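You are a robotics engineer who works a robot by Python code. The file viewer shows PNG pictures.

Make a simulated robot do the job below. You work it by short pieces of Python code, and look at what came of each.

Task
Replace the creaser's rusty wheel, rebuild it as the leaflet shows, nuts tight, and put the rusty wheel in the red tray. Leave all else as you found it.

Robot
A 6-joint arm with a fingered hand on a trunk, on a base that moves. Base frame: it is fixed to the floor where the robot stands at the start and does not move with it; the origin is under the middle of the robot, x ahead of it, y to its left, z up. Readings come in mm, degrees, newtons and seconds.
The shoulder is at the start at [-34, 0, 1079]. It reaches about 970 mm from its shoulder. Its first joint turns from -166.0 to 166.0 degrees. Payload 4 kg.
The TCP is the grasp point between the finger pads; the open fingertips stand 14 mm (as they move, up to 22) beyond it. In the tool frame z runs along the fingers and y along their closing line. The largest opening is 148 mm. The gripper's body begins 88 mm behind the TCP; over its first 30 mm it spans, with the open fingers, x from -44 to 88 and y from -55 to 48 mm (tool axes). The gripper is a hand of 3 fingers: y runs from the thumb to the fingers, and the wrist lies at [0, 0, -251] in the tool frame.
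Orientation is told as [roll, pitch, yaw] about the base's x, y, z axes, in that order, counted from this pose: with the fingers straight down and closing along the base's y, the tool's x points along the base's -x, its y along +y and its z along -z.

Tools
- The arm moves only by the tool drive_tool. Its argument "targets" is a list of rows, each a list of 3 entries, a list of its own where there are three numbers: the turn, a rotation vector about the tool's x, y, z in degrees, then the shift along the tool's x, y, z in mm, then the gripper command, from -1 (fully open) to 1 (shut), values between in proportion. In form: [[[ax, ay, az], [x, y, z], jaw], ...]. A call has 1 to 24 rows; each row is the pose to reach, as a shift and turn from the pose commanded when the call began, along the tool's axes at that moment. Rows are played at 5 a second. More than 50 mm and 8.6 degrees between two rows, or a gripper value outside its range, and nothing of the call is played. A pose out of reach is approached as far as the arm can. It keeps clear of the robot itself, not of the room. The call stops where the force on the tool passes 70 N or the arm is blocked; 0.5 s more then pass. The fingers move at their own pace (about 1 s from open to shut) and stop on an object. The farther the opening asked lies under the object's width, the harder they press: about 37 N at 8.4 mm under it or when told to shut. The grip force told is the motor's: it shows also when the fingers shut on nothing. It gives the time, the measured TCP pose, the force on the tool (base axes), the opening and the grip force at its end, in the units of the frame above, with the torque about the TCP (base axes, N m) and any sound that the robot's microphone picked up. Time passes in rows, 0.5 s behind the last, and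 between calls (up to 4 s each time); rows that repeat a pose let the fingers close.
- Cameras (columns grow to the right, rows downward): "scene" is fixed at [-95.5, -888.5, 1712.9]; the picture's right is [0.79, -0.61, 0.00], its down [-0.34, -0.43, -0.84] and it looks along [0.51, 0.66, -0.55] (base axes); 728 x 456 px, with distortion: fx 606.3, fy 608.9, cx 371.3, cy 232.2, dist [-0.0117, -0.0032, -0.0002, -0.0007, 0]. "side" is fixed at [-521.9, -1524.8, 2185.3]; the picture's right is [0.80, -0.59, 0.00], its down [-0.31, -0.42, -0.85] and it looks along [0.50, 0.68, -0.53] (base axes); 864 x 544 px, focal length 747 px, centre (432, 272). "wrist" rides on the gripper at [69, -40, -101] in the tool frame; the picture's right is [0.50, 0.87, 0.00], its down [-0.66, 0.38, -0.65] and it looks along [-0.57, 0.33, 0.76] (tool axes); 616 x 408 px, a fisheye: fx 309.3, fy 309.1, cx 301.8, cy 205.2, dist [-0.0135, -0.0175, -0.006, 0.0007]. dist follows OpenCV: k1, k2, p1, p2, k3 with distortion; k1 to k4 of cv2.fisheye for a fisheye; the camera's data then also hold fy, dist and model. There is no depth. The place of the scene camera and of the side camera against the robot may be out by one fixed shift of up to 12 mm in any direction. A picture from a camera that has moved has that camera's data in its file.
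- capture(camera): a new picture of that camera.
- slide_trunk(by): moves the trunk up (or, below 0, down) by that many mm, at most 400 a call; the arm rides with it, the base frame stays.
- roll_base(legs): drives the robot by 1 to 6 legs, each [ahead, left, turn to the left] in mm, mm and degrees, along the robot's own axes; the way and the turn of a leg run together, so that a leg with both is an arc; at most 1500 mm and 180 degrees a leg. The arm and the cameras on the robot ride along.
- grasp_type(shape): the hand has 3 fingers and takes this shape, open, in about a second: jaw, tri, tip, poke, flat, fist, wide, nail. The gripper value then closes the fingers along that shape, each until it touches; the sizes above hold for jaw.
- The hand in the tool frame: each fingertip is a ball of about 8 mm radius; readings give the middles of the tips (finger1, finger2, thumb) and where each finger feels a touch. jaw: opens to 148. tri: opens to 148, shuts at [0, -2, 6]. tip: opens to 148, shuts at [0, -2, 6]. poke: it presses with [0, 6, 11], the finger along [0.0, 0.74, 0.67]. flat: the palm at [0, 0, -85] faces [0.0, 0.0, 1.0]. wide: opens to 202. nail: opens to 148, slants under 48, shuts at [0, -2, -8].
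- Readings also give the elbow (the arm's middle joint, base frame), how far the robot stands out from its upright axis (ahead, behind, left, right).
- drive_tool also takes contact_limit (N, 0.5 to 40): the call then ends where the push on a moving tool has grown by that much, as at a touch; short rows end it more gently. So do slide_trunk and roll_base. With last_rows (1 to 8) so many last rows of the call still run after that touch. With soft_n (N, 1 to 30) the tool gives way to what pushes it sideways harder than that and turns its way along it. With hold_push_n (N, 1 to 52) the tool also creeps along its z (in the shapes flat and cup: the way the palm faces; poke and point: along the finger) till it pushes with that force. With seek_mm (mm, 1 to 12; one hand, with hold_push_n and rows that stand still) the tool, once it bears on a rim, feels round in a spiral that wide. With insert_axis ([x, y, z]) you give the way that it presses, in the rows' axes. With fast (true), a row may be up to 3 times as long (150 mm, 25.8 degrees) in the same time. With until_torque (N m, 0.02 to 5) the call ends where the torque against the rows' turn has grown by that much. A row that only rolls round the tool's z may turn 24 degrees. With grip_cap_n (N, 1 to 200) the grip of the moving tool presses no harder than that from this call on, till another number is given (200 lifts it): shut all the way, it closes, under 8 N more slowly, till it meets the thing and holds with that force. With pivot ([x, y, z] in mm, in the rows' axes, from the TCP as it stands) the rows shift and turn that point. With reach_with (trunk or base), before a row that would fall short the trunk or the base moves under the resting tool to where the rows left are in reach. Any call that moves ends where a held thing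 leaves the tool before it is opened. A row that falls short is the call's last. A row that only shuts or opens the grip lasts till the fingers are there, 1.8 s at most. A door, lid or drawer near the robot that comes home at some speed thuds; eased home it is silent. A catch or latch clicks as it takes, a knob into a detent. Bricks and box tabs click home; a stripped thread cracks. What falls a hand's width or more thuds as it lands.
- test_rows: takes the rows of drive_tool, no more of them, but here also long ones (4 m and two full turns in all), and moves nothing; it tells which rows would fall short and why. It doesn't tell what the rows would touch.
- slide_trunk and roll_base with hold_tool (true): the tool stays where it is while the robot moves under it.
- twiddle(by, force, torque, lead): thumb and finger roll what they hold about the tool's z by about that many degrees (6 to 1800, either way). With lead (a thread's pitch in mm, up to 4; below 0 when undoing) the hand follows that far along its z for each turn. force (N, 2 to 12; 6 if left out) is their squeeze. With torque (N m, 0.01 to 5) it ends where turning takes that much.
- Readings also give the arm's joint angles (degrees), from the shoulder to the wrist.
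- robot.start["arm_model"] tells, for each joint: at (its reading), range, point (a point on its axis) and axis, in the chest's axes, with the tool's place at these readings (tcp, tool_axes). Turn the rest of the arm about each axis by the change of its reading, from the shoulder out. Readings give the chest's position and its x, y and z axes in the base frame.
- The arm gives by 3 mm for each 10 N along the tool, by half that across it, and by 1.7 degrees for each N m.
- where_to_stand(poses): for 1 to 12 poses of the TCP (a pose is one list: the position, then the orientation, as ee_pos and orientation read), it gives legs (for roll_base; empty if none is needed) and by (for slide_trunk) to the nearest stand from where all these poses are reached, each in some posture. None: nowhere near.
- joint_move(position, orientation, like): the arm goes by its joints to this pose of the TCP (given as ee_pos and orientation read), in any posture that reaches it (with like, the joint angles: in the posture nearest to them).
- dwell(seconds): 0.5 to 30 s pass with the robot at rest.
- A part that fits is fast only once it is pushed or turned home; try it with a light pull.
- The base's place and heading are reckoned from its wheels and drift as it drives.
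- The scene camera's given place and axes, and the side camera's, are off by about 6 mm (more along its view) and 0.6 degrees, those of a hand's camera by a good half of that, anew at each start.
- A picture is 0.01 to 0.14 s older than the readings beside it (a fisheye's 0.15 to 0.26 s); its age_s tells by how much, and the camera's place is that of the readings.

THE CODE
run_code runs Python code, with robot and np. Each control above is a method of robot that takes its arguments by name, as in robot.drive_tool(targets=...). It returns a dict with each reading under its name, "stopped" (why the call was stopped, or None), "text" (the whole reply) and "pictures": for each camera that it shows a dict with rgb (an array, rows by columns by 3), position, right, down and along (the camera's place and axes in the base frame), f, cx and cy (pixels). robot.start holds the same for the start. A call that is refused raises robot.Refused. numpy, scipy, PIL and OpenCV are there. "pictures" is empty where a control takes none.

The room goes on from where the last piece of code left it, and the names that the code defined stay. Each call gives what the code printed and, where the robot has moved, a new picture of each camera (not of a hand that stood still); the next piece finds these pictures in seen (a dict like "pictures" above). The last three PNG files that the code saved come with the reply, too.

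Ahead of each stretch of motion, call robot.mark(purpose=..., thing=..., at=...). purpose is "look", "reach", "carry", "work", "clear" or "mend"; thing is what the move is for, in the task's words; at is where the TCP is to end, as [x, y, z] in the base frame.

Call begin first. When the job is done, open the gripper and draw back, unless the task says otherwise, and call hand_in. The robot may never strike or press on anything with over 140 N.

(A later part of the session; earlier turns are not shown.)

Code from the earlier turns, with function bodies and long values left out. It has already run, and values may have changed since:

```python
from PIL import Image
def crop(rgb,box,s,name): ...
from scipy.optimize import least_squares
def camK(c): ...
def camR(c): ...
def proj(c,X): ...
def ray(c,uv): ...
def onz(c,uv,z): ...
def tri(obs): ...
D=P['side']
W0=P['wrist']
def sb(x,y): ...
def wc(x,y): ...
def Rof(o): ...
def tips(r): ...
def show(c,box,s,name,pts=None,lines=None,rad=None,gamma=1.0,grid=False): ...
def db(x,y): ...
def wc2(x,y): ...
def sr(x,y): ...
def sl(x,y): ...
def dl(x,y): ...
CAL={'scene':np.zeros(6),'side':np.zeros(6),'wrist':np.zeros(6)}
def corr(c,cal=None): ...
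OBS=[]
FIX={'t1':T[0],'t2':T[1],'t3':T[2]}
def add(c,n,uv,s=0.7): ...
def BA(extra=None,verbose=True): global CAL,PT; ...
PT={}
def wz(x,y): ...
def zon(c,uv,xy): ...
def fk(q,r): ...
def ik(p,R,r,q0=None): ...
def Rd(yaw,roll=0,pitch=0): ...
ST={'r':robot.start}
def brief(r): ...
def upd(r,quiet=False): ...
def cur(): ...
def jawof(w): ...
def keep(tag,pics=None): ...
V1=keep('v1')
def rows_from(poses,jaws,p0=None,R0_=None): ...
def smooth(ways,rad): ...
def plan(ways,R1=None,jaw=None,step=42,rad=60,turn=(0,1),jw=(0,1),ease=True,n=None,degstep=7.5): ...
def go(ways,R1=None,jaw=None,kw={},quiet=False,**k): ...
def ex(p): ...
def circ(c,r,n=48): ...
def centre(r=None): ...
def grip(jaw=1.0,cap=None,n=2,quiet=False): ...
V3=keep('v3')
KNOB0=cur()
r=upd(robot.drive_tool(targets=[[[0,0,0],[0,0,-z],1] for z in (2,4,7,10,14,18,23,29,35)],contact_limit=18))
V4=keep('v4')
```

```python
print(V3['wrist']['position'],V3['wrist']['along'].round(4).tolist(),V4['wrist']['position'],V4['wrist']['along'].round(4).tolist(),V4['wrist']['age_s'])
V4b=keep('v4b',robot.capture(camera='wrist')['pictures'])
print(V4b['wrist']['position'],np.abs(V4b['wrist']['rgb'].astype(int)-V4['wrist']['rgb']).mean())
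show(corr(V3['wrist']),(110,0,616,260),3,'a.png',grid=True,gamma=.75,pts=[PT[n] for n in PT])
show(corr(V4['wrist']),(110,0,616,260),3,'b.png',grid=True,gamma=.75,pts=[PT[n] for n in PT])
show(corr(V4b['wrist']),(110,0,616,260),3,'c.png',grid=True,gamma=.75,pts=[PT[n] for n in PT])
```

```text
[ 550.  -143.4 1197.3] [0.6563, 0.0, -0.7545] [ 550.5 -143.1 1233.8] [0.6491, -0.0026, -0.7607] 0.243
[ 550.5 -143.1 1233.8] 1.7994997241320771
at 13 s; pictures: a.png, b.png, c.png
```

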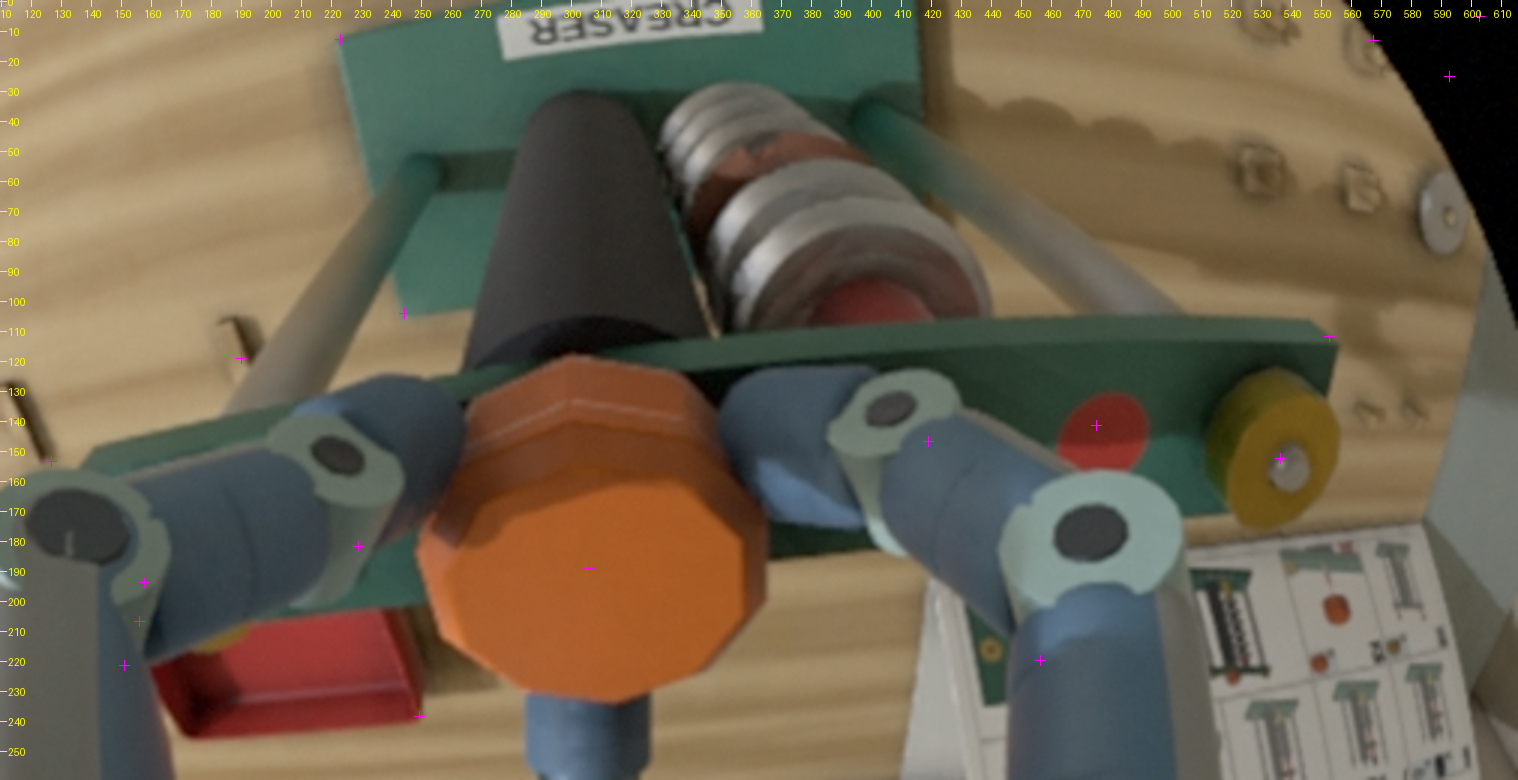

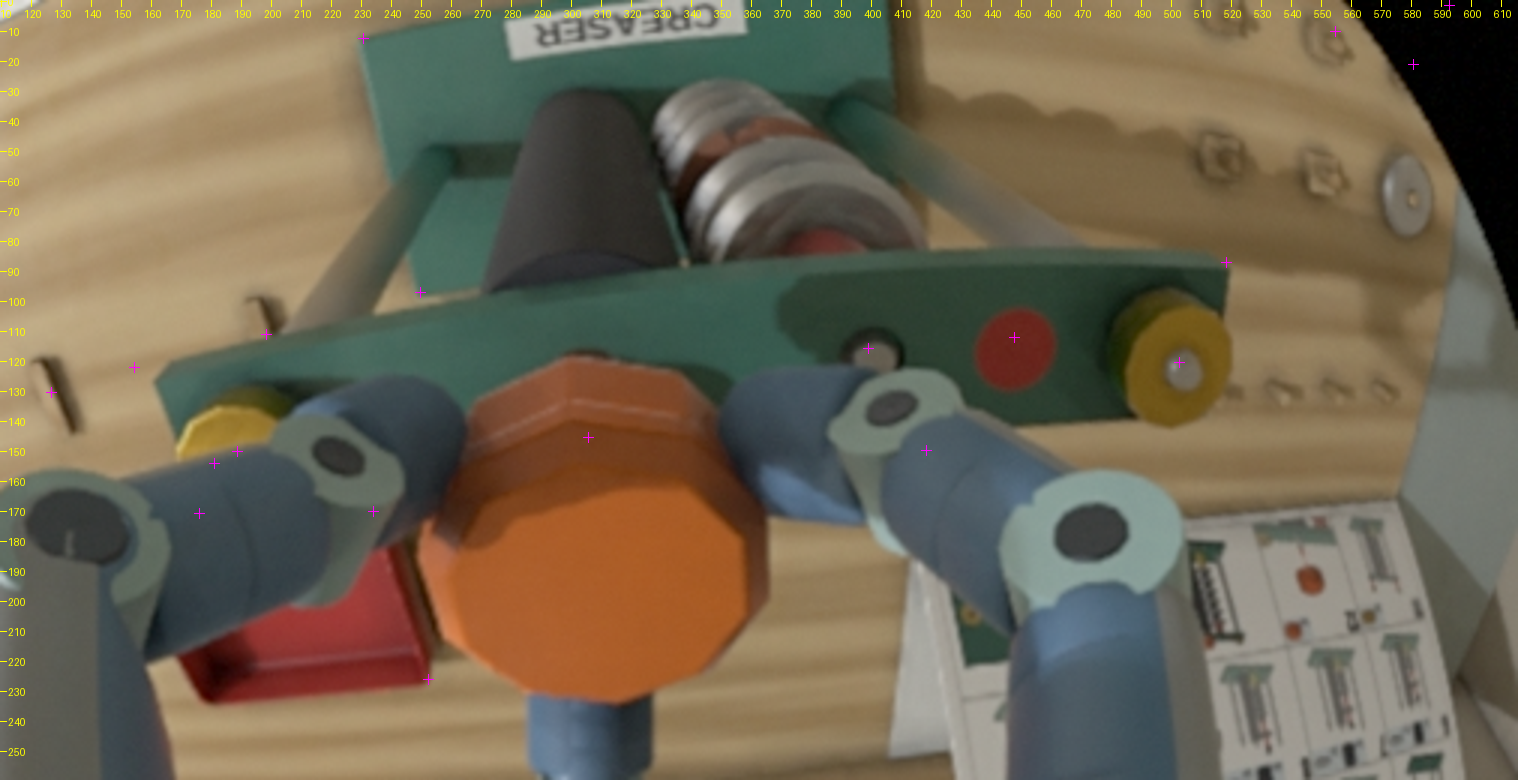

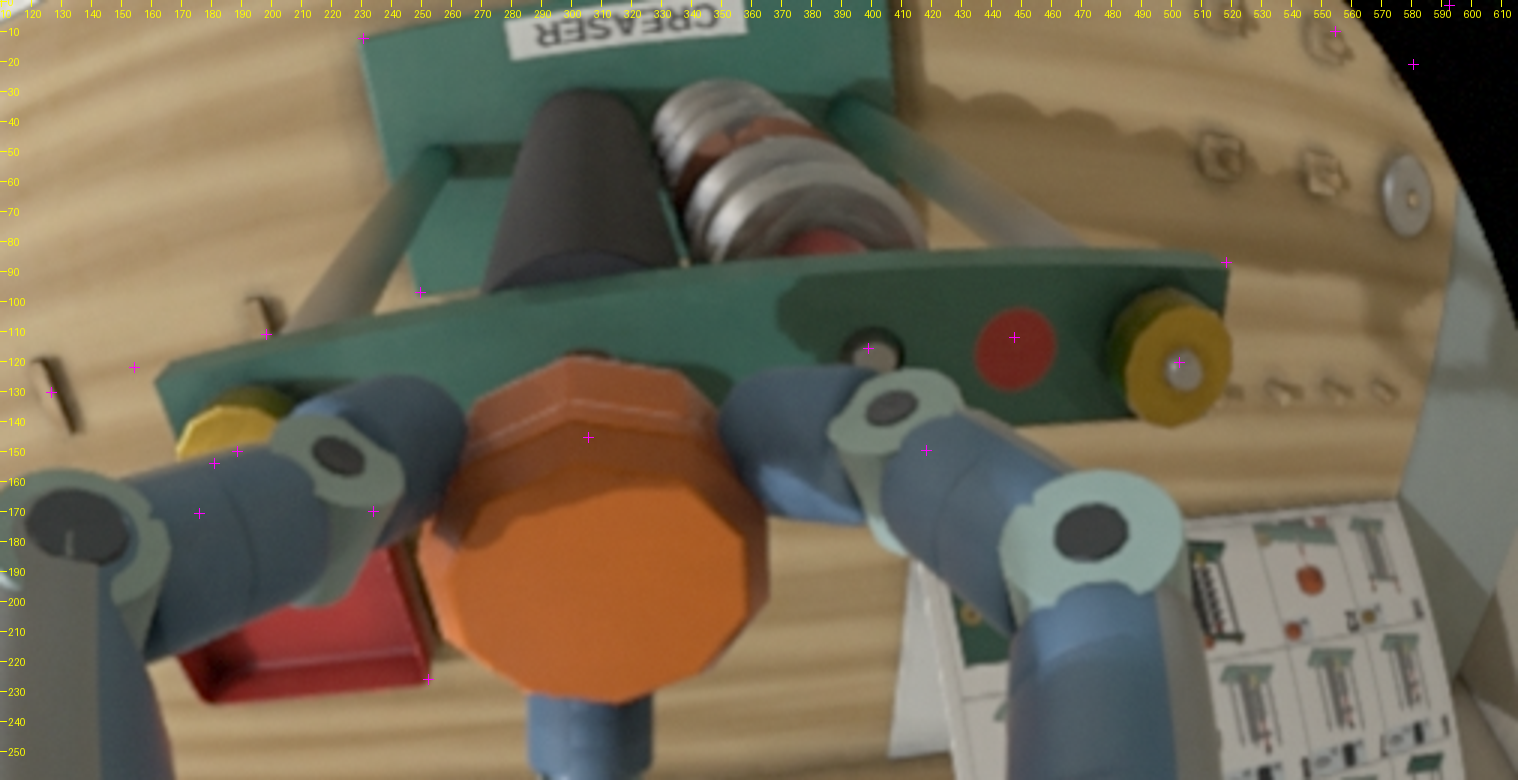

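```python
w3,w4=V3['wrist'],V4['wrist']
g=lambda x,y:(110+x/3-.5,y/3-.5)
for n,u in [('bFR',g(338,38)),('bBR',g(404,318)),('dot',g(1104,435)),('studL',g(1289,468)),('barFL',g(1339,344)),('rest1',g(238,350)),('knobtop',g(594,580))]: add(w3,n,u,1)
for n,u in [('bFR',g(361,41)),('dot',(447.6,115.8)),('studL',(503.7,122.7)),('barFL',(519.2,89)),('barFR',g(155,382)),('spin',(400.2,118)),('rest2',g(55,396)),('padB',g(1327,45)),('new',g(1412,199)),('padC',g(1325,172)),('padD',g(1222,157))]: add(w4,n,u,1)
add(w3,'new',g(1449,216),1.5);add(w3,'padC',g(1363,186),1.5);add(w3,'padD',g(1262,170),1.5)
g2=lambda x,y:(215+x/6-.5,180+y/6-.5)
add(V1['scene'],'new',g2(414,211));add(V1['scene'],'padC',g2(536,285));add(V1['scene'],'padD',g2(666,365));add(D,'new',dl(392,258))
def BA(extra=None,verbose=True,only=None):
    global CAL,PT,VN
    names=sorted({n for c,n,u,s in OBS if n not in FIX})
    X0=np.array([PT[n] if n in PT else tri([(corr(c),u) for c,m,u,s in OBS if m==n])[0] for n in names])
    cams={id(c):c for c,n,u,s in OBS};wv=[k for k,c in cams.items() if c['name']=='wrist'];nv=len(wv)
    grp={k:[q for q in OBS if id(q[0])==k] for k in cams}
    U={k:np.array([q[2] for q in o]) for k,o in grp.items()};SG={k:np.array([q[3] for q in o])[:,None] for k,o in grp.items()}
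    o0=21+6*nv
    def unpack(x):
        cal={'scene':x[0:6].copy(),'side':x[6:12].copy(),'wrist':x[12:18]}
        cal['scene'][:3]+=x[18:21];cal['side'][:3]+=x[18:21]
        pts=dict(FIX);pts.update(zip(names,x[o0:].reshape(-1,3)));return cal,pts,dict(zip(wv,x[21:o0].reshape(-1,6)))
    def res(x):
        cal,pts,vn=unpack(x);r=[x[0:3]/5,x[3:6]/.5,x[6:9]/5,x[9:12]/.5,x[12:15]/2.5,x[15:18]/.3,x[18:21]/6]
        for k in wv: r.append(vn[k]/np.array([.6,.6,.6,.15,.15,.15])/(4 if cams[k] is W0 else 1))
        for k,c in cams.items():
            cc=corr(c,{'wrist':cal['wrist']+vn[k]}) if k in vn else corr(c,cal)
            r.append(((proj(cc,[pts[q[1]] for q in grp[k]])-U[k])/SG[k]).ravel())
        if extra: r.append(np.array(extra(pts)))
        return np.concatenate(r)
    x0=np.r_[CAL['scene'],CAL['side'],CAL['wrist'],np.zeros(3+6*nv),X0.ravel()]
    so=least_squares(res,x0,loss='soft_l1',f_scale=2,max_nfev=25)
    CAL,PT,VN=unpack(so.x); sd=np.sqrt(np.diag(np.linalg.pinv(so.jac.T@so.jac)))
    if verbose:
        for k in CAL: print(k,np.round(CAL[k],2).tolist())
        print([np.round(v,2).tolist() for v in VN.values()])
        for i,n in enumerate(names):
            if only is None or n in only: print(n,PT[n],'+-',sd[o0+3*i:o0+3+3*i],' res',[round(float(np.linalg.norm(proj(cv_(c),PT[n])[0]-u)),1) for c,m,u,s in OBS if m==n])
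def cv_(c): return corr(c,{'wrist':CAL['wrist']+VN[id(c)]}) if id(c) in VN else corr(c)
ex0=ex
def ex(p):
    u=p['studR']-p['studL'];u=u/np.linalg.norm(u);nrm=np.array([-u[1],u[0],0])
    return ex0(p)+[(p[n]-p['studL'])@nrm/.4 for n in('spin','dot','knobtop')]+[(p['knobtop'][0]-629.5)/.8,(p['knobtop'][1]+143.6)/.8,(p['padC'][2]-p['padD'][2])/1,(p['padC'][2]-p['padB'][2])/2,(p['padC'][2]-p['new'][2])/2]
BA(ex)
```

```text
scene [-8.39, -7.02, -5.4, 0.64, -0.24, 0.46]
side [-1.26, 0.87, -5.42, 0.07, 0.18, -0.04]
wrist [-2.37, 1.67, 4.03, 0.1, -0.1, -0.05]
[[0.26, 0.66, 1.19, -0.15, 0.17, -0.13], [0.26, 0.73, -0.19, 0.05, -0.03, -0.07], [0.01, 0.06, 0.01, 0.04, 0.08, 0.07], [-0.32, -0.58, 0.86, 0.05, -0.02, 0.05], [-0.1, -0.12, -0.43, -0.11, -0.06, -0.05]]
bBR [ 708.5 -220.4  818. ] +- [1.8 1.6 1.9]  res [0.3, 0.3, 0.3, 0.1, 0.7]
bFL [547.5 -14.8 818. ] +- [2.1 2.8 2. ]  res [0.1, 0.8, 0.2, 1.5]
bFR [ 582.5 -238.3  818. ] +- [1.4 1.4 1.9]  res [0.9, 0.2, 0.3, 0.9, 1.3, 0.7, 0.3]
barBR [ 659.3 -223.5 1077.1] +- [2.1 2.  1.3]  res [0.1, 0.1]
barFL [ 592.7  -12.9 1077.1] +- [1.  1.4 1.3]  res [0.6, 0.5, 0.5, 0.8, 0.3]
barFR [ 625.5 -228.6 1077.1] +- [1.  1.  1.2]  res [0.4, 0.5, 2.2, 0.7, 0.4]
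boardFL [404.  404.9 807.5] +- [4.1 8.5 5.3]  res [0.2, 0.3]
dot [ 617.2  -61.1 1077.3] +- [0.9 1.  1.3]  res [0.9, 0.5, 0.3, 0.5, 1.0]
knobtop [ 629.6 -143.6 1100.3] +- [0.7 0.6 1.3]  res [0.4, 0.2, 0.3, 0.1, 0.3]
leafTL [ 942.6  483.4 1069.9] +- [17.9 23.8 11.9]  res [0.4, 0.5]
leafTR [1006.1   70.6 1069.9] +- [18.7 17.3 11.9]  res [0.3, 0.3]
new [570.4 356.4 823.5] +- [2.7 5.3 3.8]  res [0.4, 0.5, 0.1, 0.1]
padA [485.  338.8 822.7] +- [3.  5.5 3.6]  res [0.1, 0.2]
padB [498.5 257.1 822.6] +- [2.4 4.4 3.5]  res [0.7, 0.5, 1.9]
padC [579.9 266.6 823.2] +- [2.4 4.5 3.5]  res [0.5, 1.2, 1.1]
padD [593.6 183.3 823.2] +- [2.3 3.8 3.6]  res [0.6, 0.9, 0.7]
rest1 [ 726.7 -303.7  810.7] +- [2.1 1.6 2.2]  res [1.5, 0.8, 1.5, 0.7, 2.0]
rest2 [ 751.6 -440.4  810.1] +- [2.1 1.6 2.3]  res [0.3, 0.4, 0.9, 0.6, 0.9]
spin [ 621.6  -91.1 1078.2] +- [0.9 1.  1.5]  res [1.1, 0.2, 0.5, 0.3]
studL [ 612.1  -29.1 1090.4] +- [1.  1.3 1.3]  res [0.5, 0.2, 0.5, 0.6, 0.4]
studR [ 639.8 -210.5 1090.4] +- [0.9 1.4 1.3]  res [0.2, 0.4, 0.8]
trayBL [ 942.  -235.5  837.9] +- [5.7 3.9 4.7]  res [0.3, 0.6, 1.0]
trayFL [ 820.3 -252.3  837.9] +- [5.1 3.7 4.7]  res [0.6, 1.3, 0.4]
at 13 s; pictures: none, as the robot has not moved
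```

```python
def brief(r):
    print('t',r.get('clock'),'pos',r['ee_pos'],'ori',r['orientation'],'F',r.get('mean force',r['force']),'T',r['torque'],'w',r['grip_width'],'gf',r['grip_force'],'stop',r['stopped'],{k:v for k,v in r.items() if k in('heard',)})
    print('   tips',r['fingertips'],'touch',r.get('touch'))
robot.mark(purpose='carry',thing="creaser's orange knob",at=[610,-390,824])
r=go([(610,-390,1145),(610,-390,842)],Rd(-30),rad=110)
r=go([(610,-390,812)],Rd(-30),kw={'contact_limit':3},step=3,ease=False)
```

```text
t 16.0 pos [609.5, -389.8, 840.8] ori [-0.2, 0.0, -29.8] F [0.1, -0.4, -0.1] T [-0.01, 0.01, 0.01] w 41.7 gf 25.5 stop None {}
   tips [[24.5, 13.7, 4.7], [-23.3, 14.2, 5.0], [-0.7, -27.0, 3.6]] touch [[20.4, 11.0, 4.8], [-19.2, 12.5, 4.8], [0.4, -23.5, 4.6]]
t 18.1 pos [610.4, -390.7, 824.2] ori [0.4, -0.1, -29.9] F [-0.3, -0.3, -1.1] T [0.0, 0.0, 0.0] w 42.0 gf 25.0 stop stopped in row 8: the force on the tool changed by as much as was asked; the commanded pose now lies on the row's line, as far along as the tool got {}
   tips [[24.5, 13.7, 4.7], [-23.3, 14.2, 5.0], [-0.7, -27.0, 3.6]] touch [[20.6, 11.5, 4.9], [-18.7, 13.3, 4.4], [0.9, -22.3, 5.0]]
at 18 s; pictures: scene, wrist, side
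```

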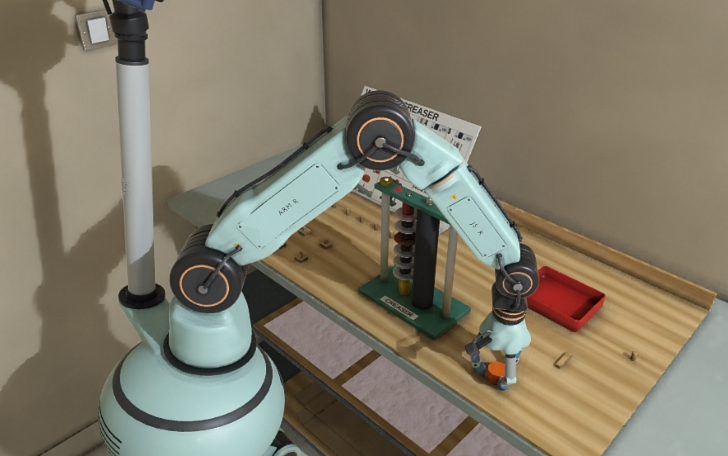

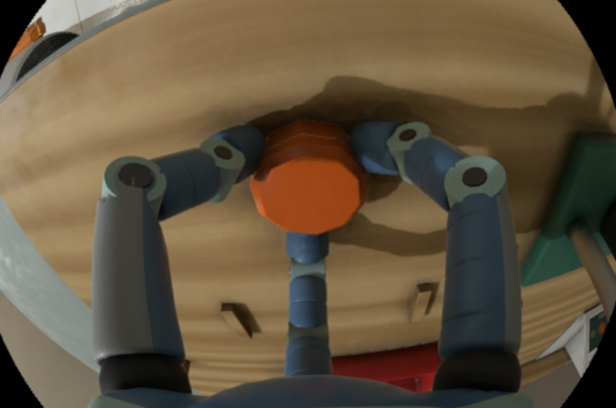

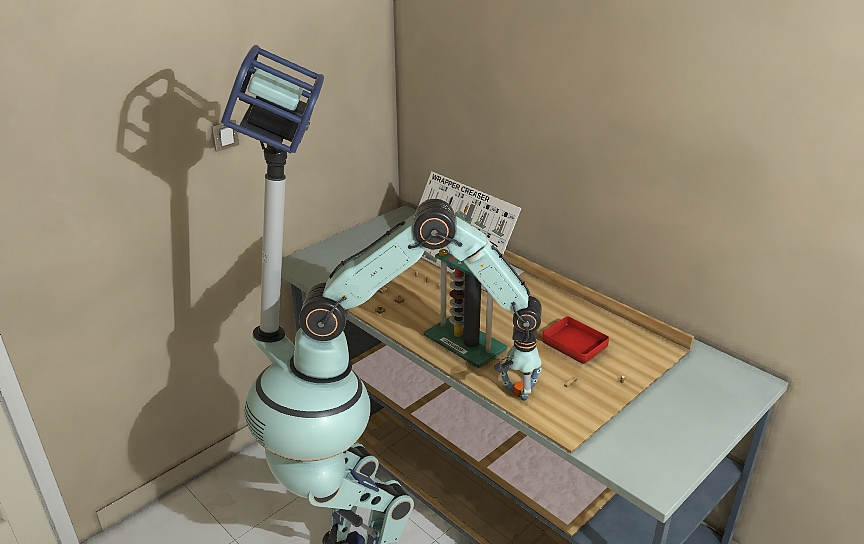

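```python
V5=keep('v5');KNOB1=cur();KNOBC1=centre()[0]
robot.mark(purpose='clear',thing="creaser's orange knob",at=[610,-390,860])
j=jawof(60)
r=upd(robot.drive_tool(targets=[[[0,0,0],[0,0,0],j],[[0,0,0],[0,0,-8],j],[[0,0,0],[0,0,-30],j]]));ST['jaw']=j
robot.mark(purpose='reach',thing="right nut",at=[640,-210,1092])
r=go([(612,-385,1150),(639.8,-210.5,1150),(639.8,-210.5,1118)],Rd(-100),jawof(44),rad=70,turn=(.15,.9))
```

```text
t 19.8 pos [609.5, -389.8, 853.3] ori [0.3, -0.2, -30.5] F [0.2, 0.7, 0.6] T [-0.02, -0.04, -0.01] w 61.7 gf 0.1 stop None {}
   tips [[34.3, 18.6, 6.3], [-32.8, 18.4, 6.2], [-0.1, -38.3, 6.6]] touch None
t 23.1 pos [638.8, -211.3, 1117.9] ori [0.1, -0.2, -99.6] F [-1.0, -1.1, 0.7] T [-0.02, 0.03, 0.01] w 45.0 gf 0.1 stop None {}
   tips [[27.4, 14.5, 6.0], [-27.3, 14.9, 5.6], [1.0, -31.1, 6.2]] touch None
at 23 s; pictures: scene, wrist, side
```

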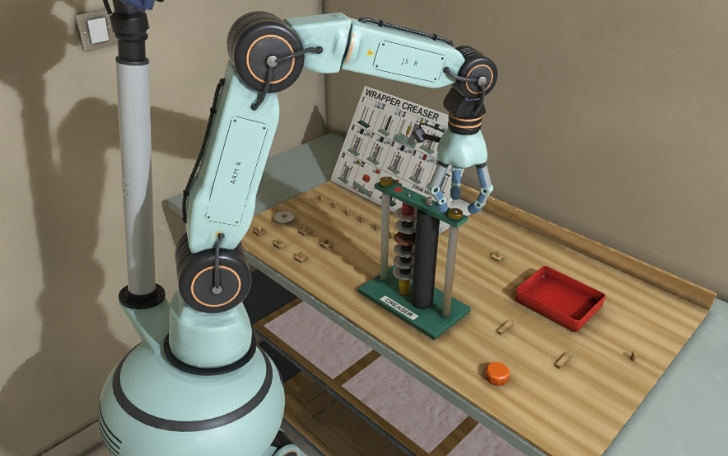

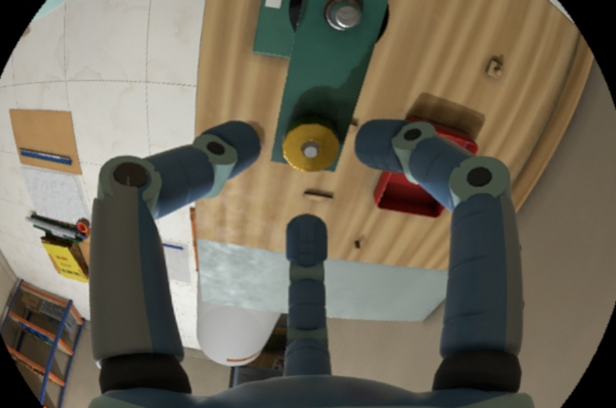

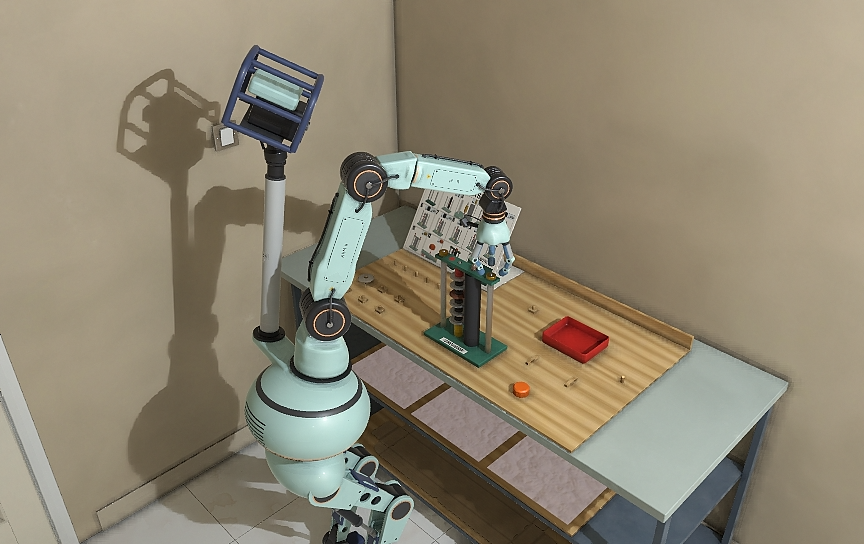

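```python
V6=keep('v6');w6=V6['wrist']
L=[circ([*PT['studR'][:2],z],13.5) for z in (1082,1090)]
show(corr(w6),(240,0,400,210),5,'a.png',grid=True,gamma=.75,pts=[PT[n] for n in PT],lines=L)
```

```text
at 23 s; pictures: a.png
```

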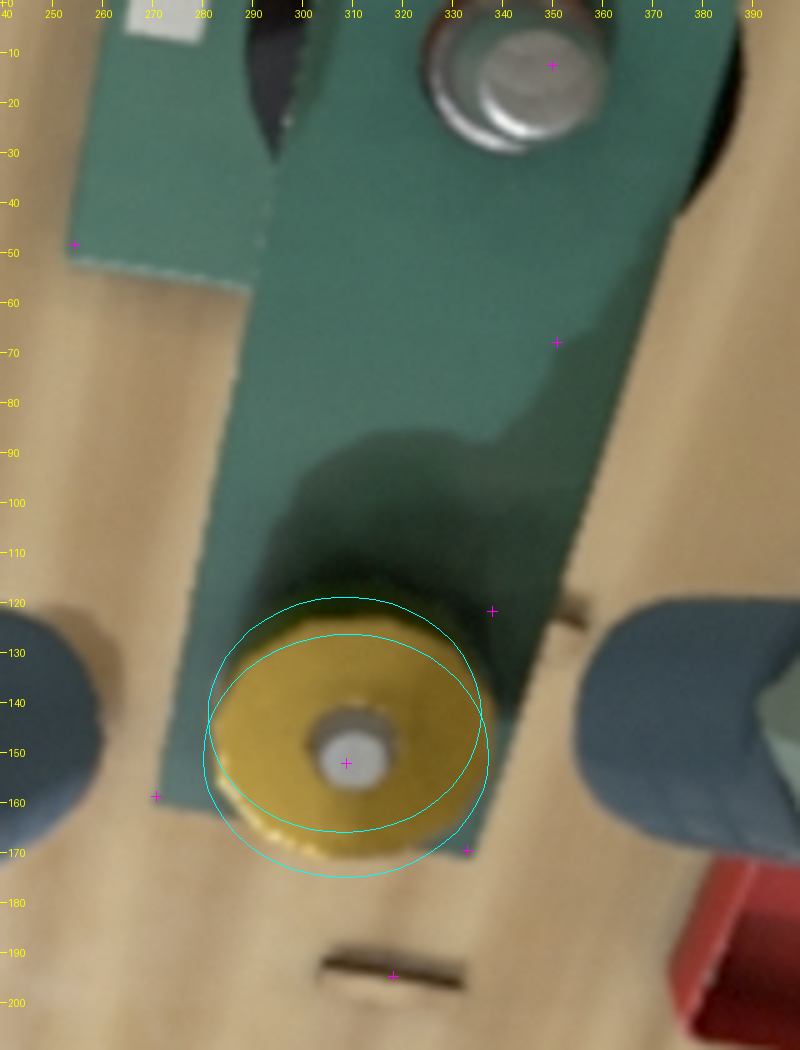

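```python
add(w6,'studR',(310.2,151.5),1);add(w6,'barFR',(269.3,160.2),1);add(w6,'barBR',(334.5,170.6),1);add(w6,'bFR',(252.3,51.5),1)
NR=onz(corr(w6),(310.2,151.5),1090.4);print(NR)
r=go([(640.2,-210.3,1098)],Rd(-100),jawof(40),n=2)
r=go([(640.2,-210.3,1087)],Rd(-100),kw={'contact_limit':2.5},step=1.6,ease=False)
```

```text
[ 640.3 -209.9 1090.4]
t 24.0 pos [641.0, -209.9, 1097.4] ori [0.1, 0.0, -100.0] F [-0.2, 0.3, 0.2] T [-0.01, -0.03, -0.02] w 39.1 gf 0.1 stop None {}
   tips [[22.9, 13.8, 5.9], [-23.0, 12.7, 5.9], [0.0, -28.3, 6.2]] touch None
t 25.2 pos [640.2, -209.2, 1096.2] ori [-0.1, 0.1, -100.0] F [0.0, -0.1, 0.0] T [-0.04, -0.01, 0.01] w 39.9 gf 0.0 stop stopped in row 3: the force on the tool changed by as much as was asked; the commanded pose now lies on the row's line, as far along as the tool got {}
   tips [[24.2, 13.1, 5.3], [-24.3, 13.7, 6.4], [0.0, -28.3, 6.2]] touch None
at 25 s; pictures: scene, wrist, side
```

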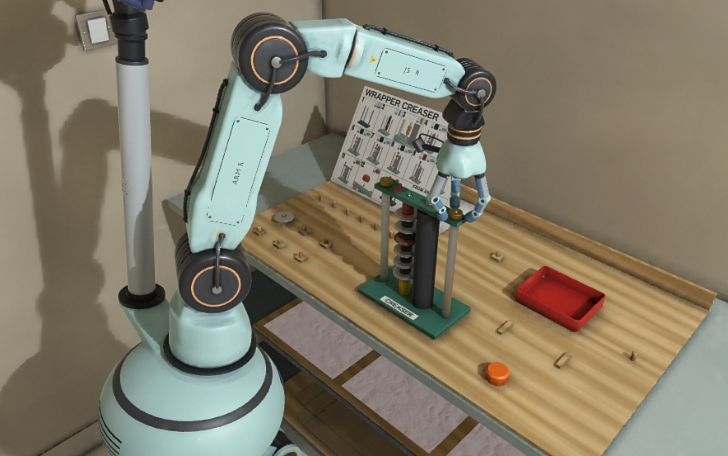

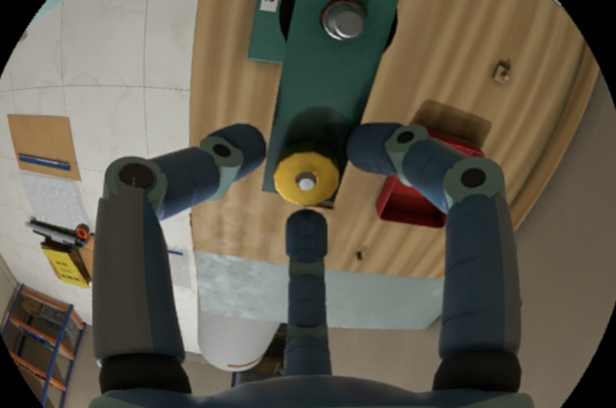

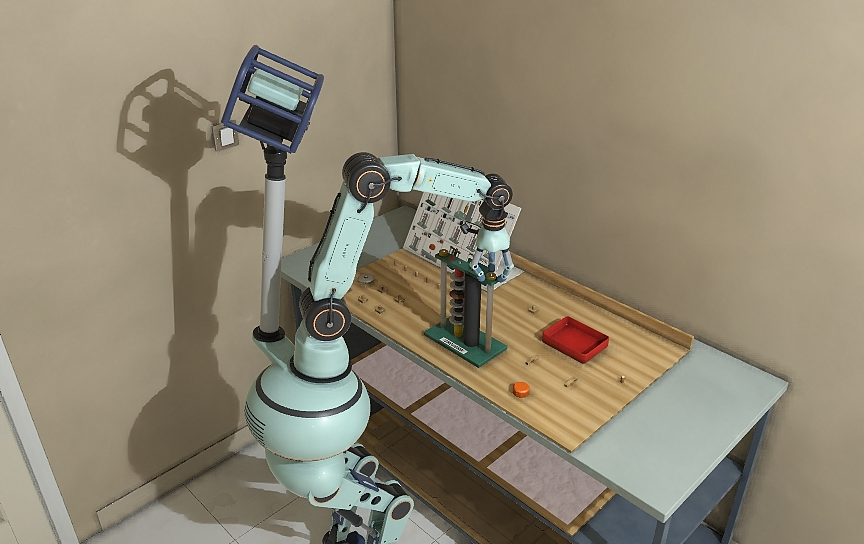

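```python
V7=keep('v7');T7=tips(ST['r'])
show(corr(V7['scene']),(415,170,505,245),12,'a.png',pts=T7,rad=8,lines=[circ([640.2,-210.2,z],13.5) for z in (1078,1087)])
show(corr(V7['wrist']),(200,90,420,280),5,'b.png',pts=T7,rad=8,gamma=.75,lines=[circ([640.2,-210.2,z],13.5) for z in (1078,1087)])
```

```text
at 25 s; pictures: a.png, b.png
```

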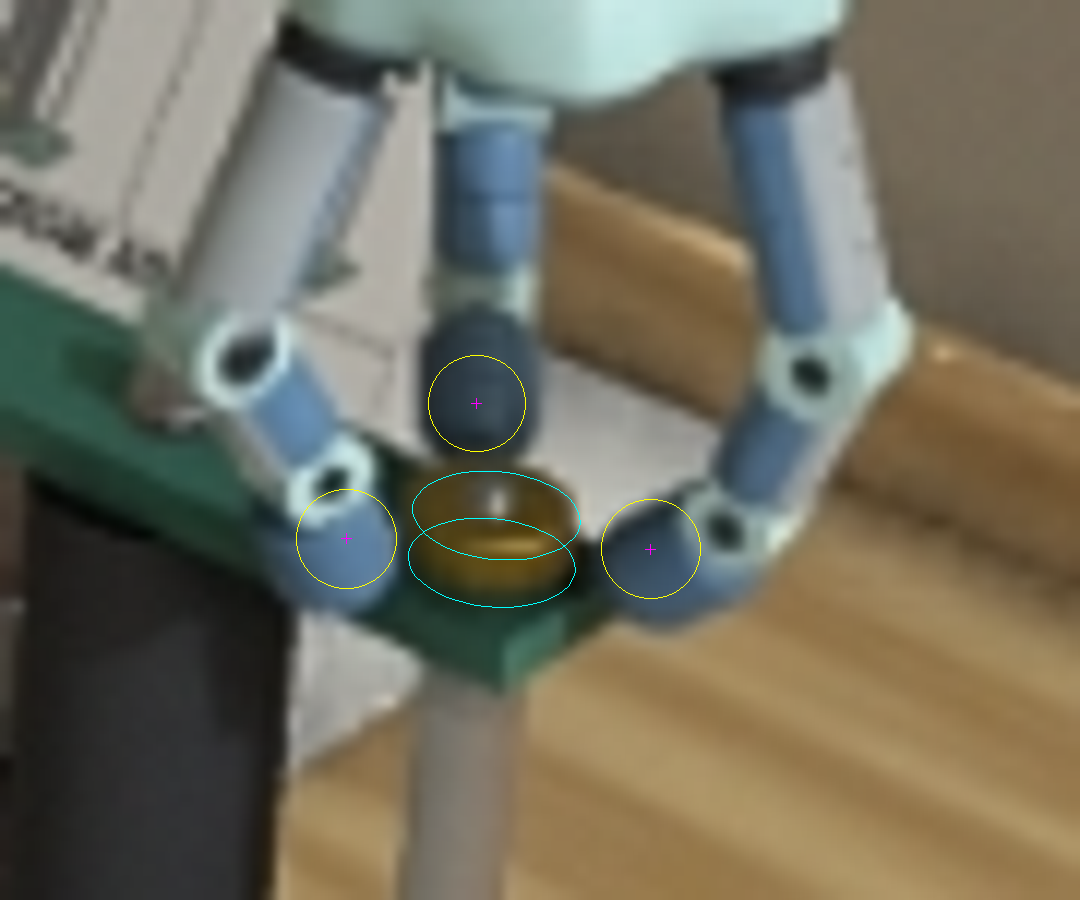

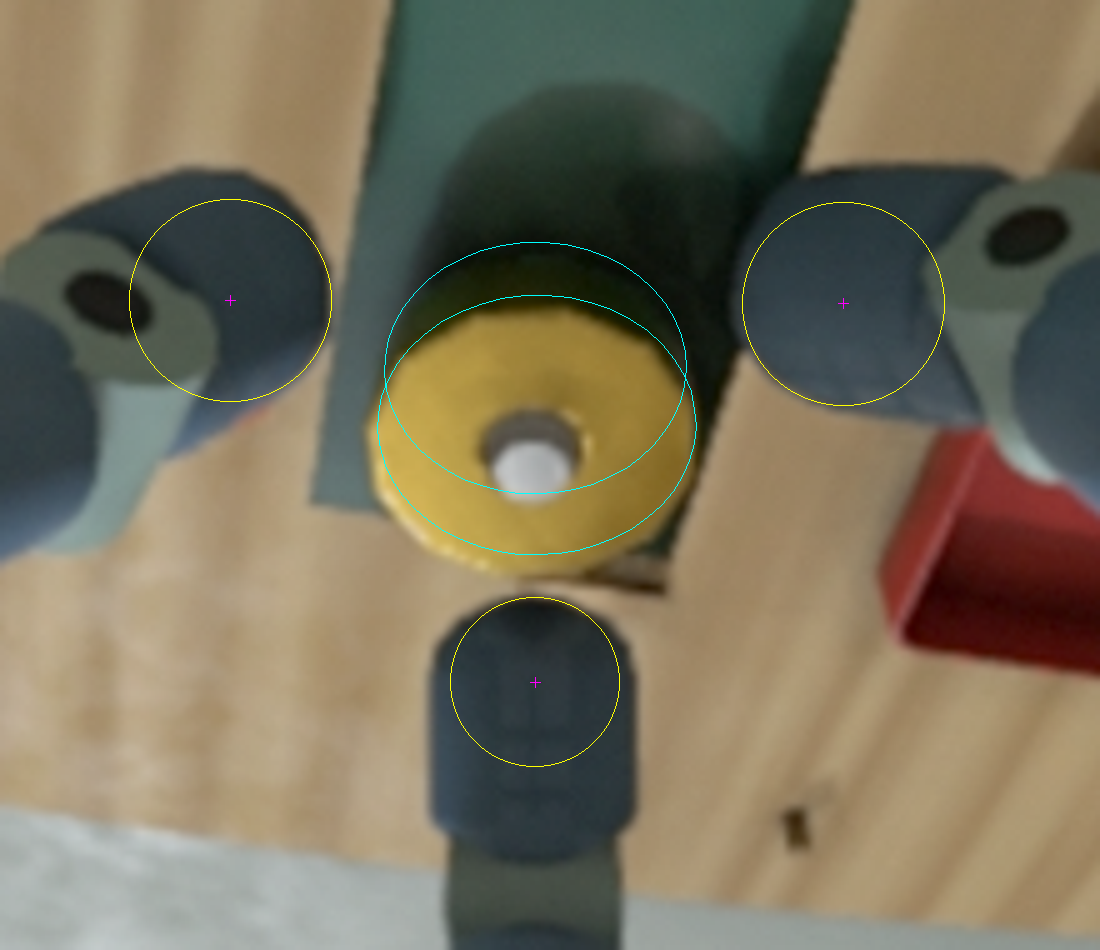

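```python
r=go([(640.2,-210.5,1090.5)],Rd(-100),kw={'contact_limit':4},step=2,ease=False)
r=grip(1.0,12)
```

```text
t 26.2 pos [641.6, -210.3, 1094.6] ori [-0.1, 0.1, -100.0] F [0.5, 0.2, -0.8] T [-0.03, -0.01, -0.01] w 40.3 gf 0.0 stop stopped in row 3: the force on the tool changed by as much as was asked; the commanded pose now lies on the row's line, as far along as the tool got {}
   tips [[24.7, 13.7, 5.9], [-24.3, 13.7, 6.4], [0.0, -28.3, 6.2]] touch None
t 27.9 pos [640.5, -212.1, 1095.1] ori [0.0, 0.1, -100.1] F [-0.19, -0.5, 0.17] T [-0.12, 0.0, -0.11] w 24.3 gf 12.1 stop None {}
   tips [[15.2, 12.2, 3.9], [-14.4, 9.2, 6.4], [-0.2, -19.1, 5.9]] touch [[12.5, 8.1, 3.5], [-12.2, 11.8, 14.2], [0.3, -14.2, 5.9]]
   centre (array([ 640.3, -210.5, 1089.7]), np.float64(18.66385313493966))
at 28 s; pictures: scene, wrist, side
```

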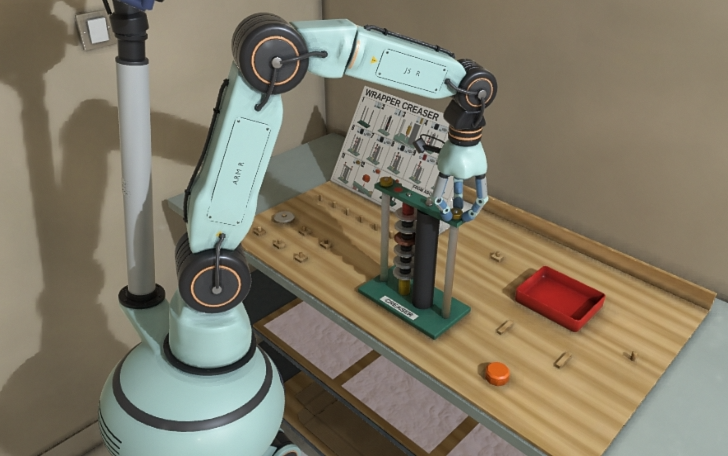

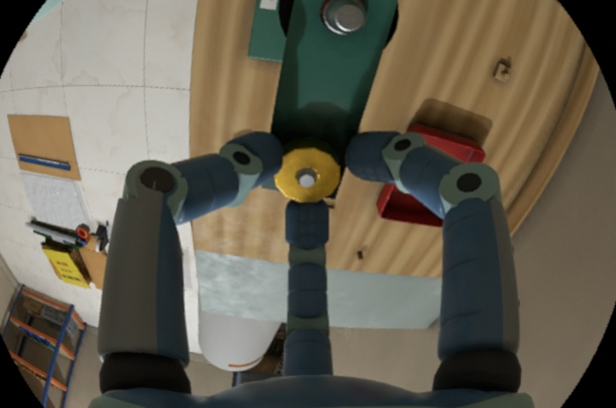

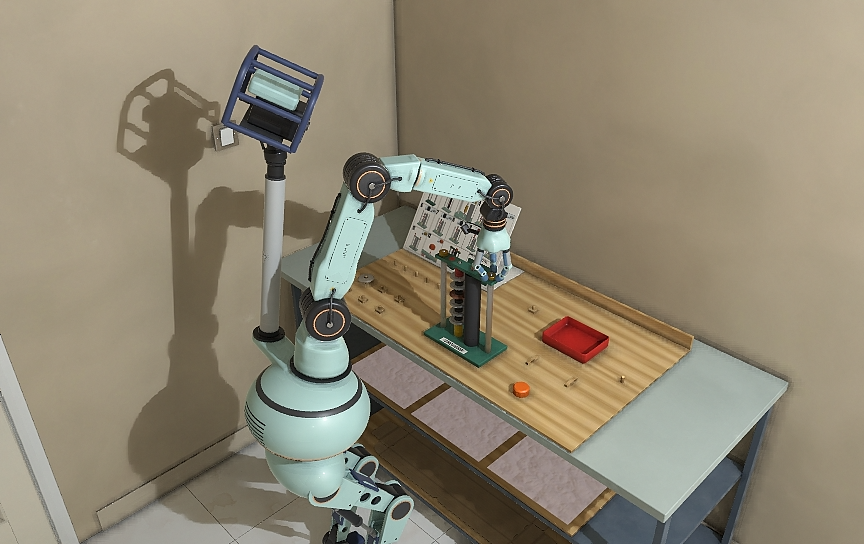

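```python
V8=keep('v8')
robot.mark(purpose='work',thing="right nut",at=[640,-210,1108])
r=go([(640.3,-210.5,1096.2)],Rd(-100),jawof(33),n=2)
r=upd(robot.twiddle(by=-360,force=8,lead=-2));print(r['text'])
```

```text
t 28.8 pos [641.5, -207.8, 1097.3] ori [-0.1, 0.0, -100.0] F [0.5, -0.3, -0.5] T [0.0, -0.01, 0.0] w 30.3 gf 0.0 stop None {}
   tips [[17.6, 14.3, 3.5], [-17.5, 10.8, 5.4], [-0.4, -22.1, 6.5]] touch None
t 64.7 pos [640.3, -208.4, 1097.1] ori [-0.2, -0.1, -100.0] F [0.31, -0.53, -0.08] T [-0.01, -0.04, 0.01] w 32.7 gf 0.1 stop None {}
   tips [[19.8, 11.6, 5.5], [-20.9, 12.3, 5.5], [-0.4, -24.4, 6.4]] touch None
clock: 64.7
ee_pos: [640.3, -208.4, 1097.1]
orientation: [-0.2, -0.1, -100.0]
force: [0.6, 0.3, -0.4]
mean force: [0.31, -0.53, -0.08]
torque: [-0.01, -0.04, 0.01]
grip_width: 32.7
grip_force: 0.1
shape: tip
fingertips: [[19.8, 11.6, 5.5], [-20.9, 12.3, 5.5], [-0.4, -24.4, 6.4]]
joint angles: [18.9, 5.6, 0.0, 95.4, 3.2, 70.2, -9.3]
elbow: [320.7, -98.6, 1430.9]
trunk travel left (down, up): [-232.0, 85.0]
robot x, y, heading: [223.5, -75.3, 0.4]
stands out: [465.0, 300.0, 369.0, 260.0]
chest position: [161.2, -75.3, 1084.1]
chest axes: [[0.9862, 0.0061, -0.1653], [-0.0061, 1.0, 0.0], [0.1653, 0.001, 0.9862]]
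fingers rolled: -360.0
strokes: 4
at 65 s; pictures: scene, wrist, side
```

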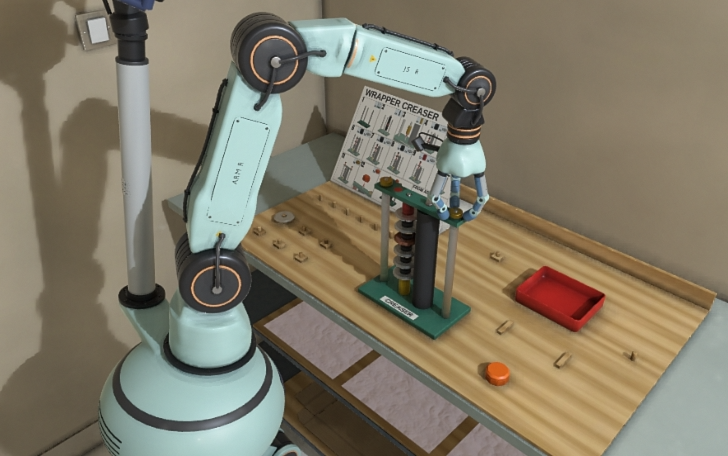

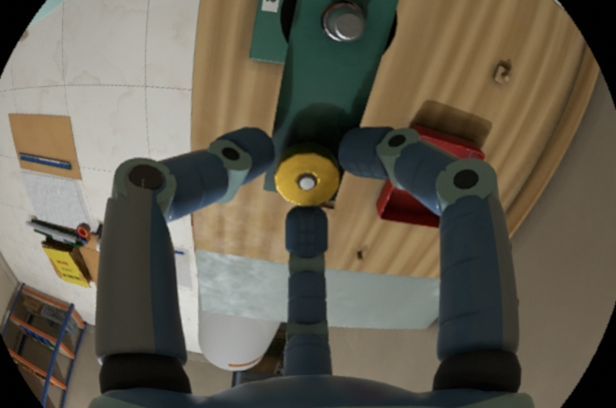

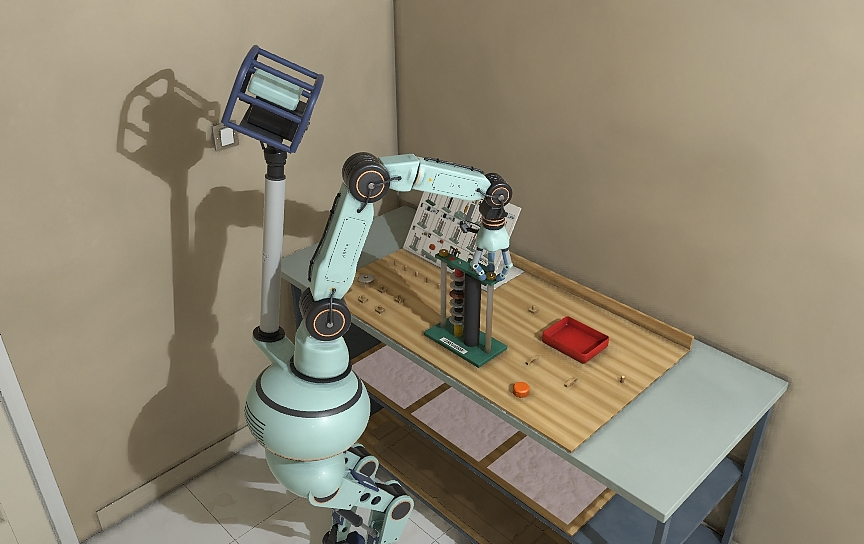

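```python
V9=keep('v9')
ims=[]
for V in (V7,V9):
    ims.append(show(corr(V['wrist']),(260,130,360,220),7,'a.png',gamma=.7,grid=True))
im=Image.new('RGB',(1400,630));im.paste(ims[0],(0,0));im.paste(ims[1],(700,0));im.save('a.png')
ims=[show(corr(V['scene']),(440,195,475,230),18,'b.png',gamma=.8) for V in (V4,V7,V9)]
im=Image.new('RGB',(630*3,630))
for i,q in enumerate(ims): im.paste(q,(630*i,0))
im.save('b.png')
print(V7['wrist']['position'],V9['wrist']['position'])
```

```text
[ 613.1 -135.2 1195.9] [ 612.8 -134.  1198.3]
at 65 s; pictures: a.png, b.png
```

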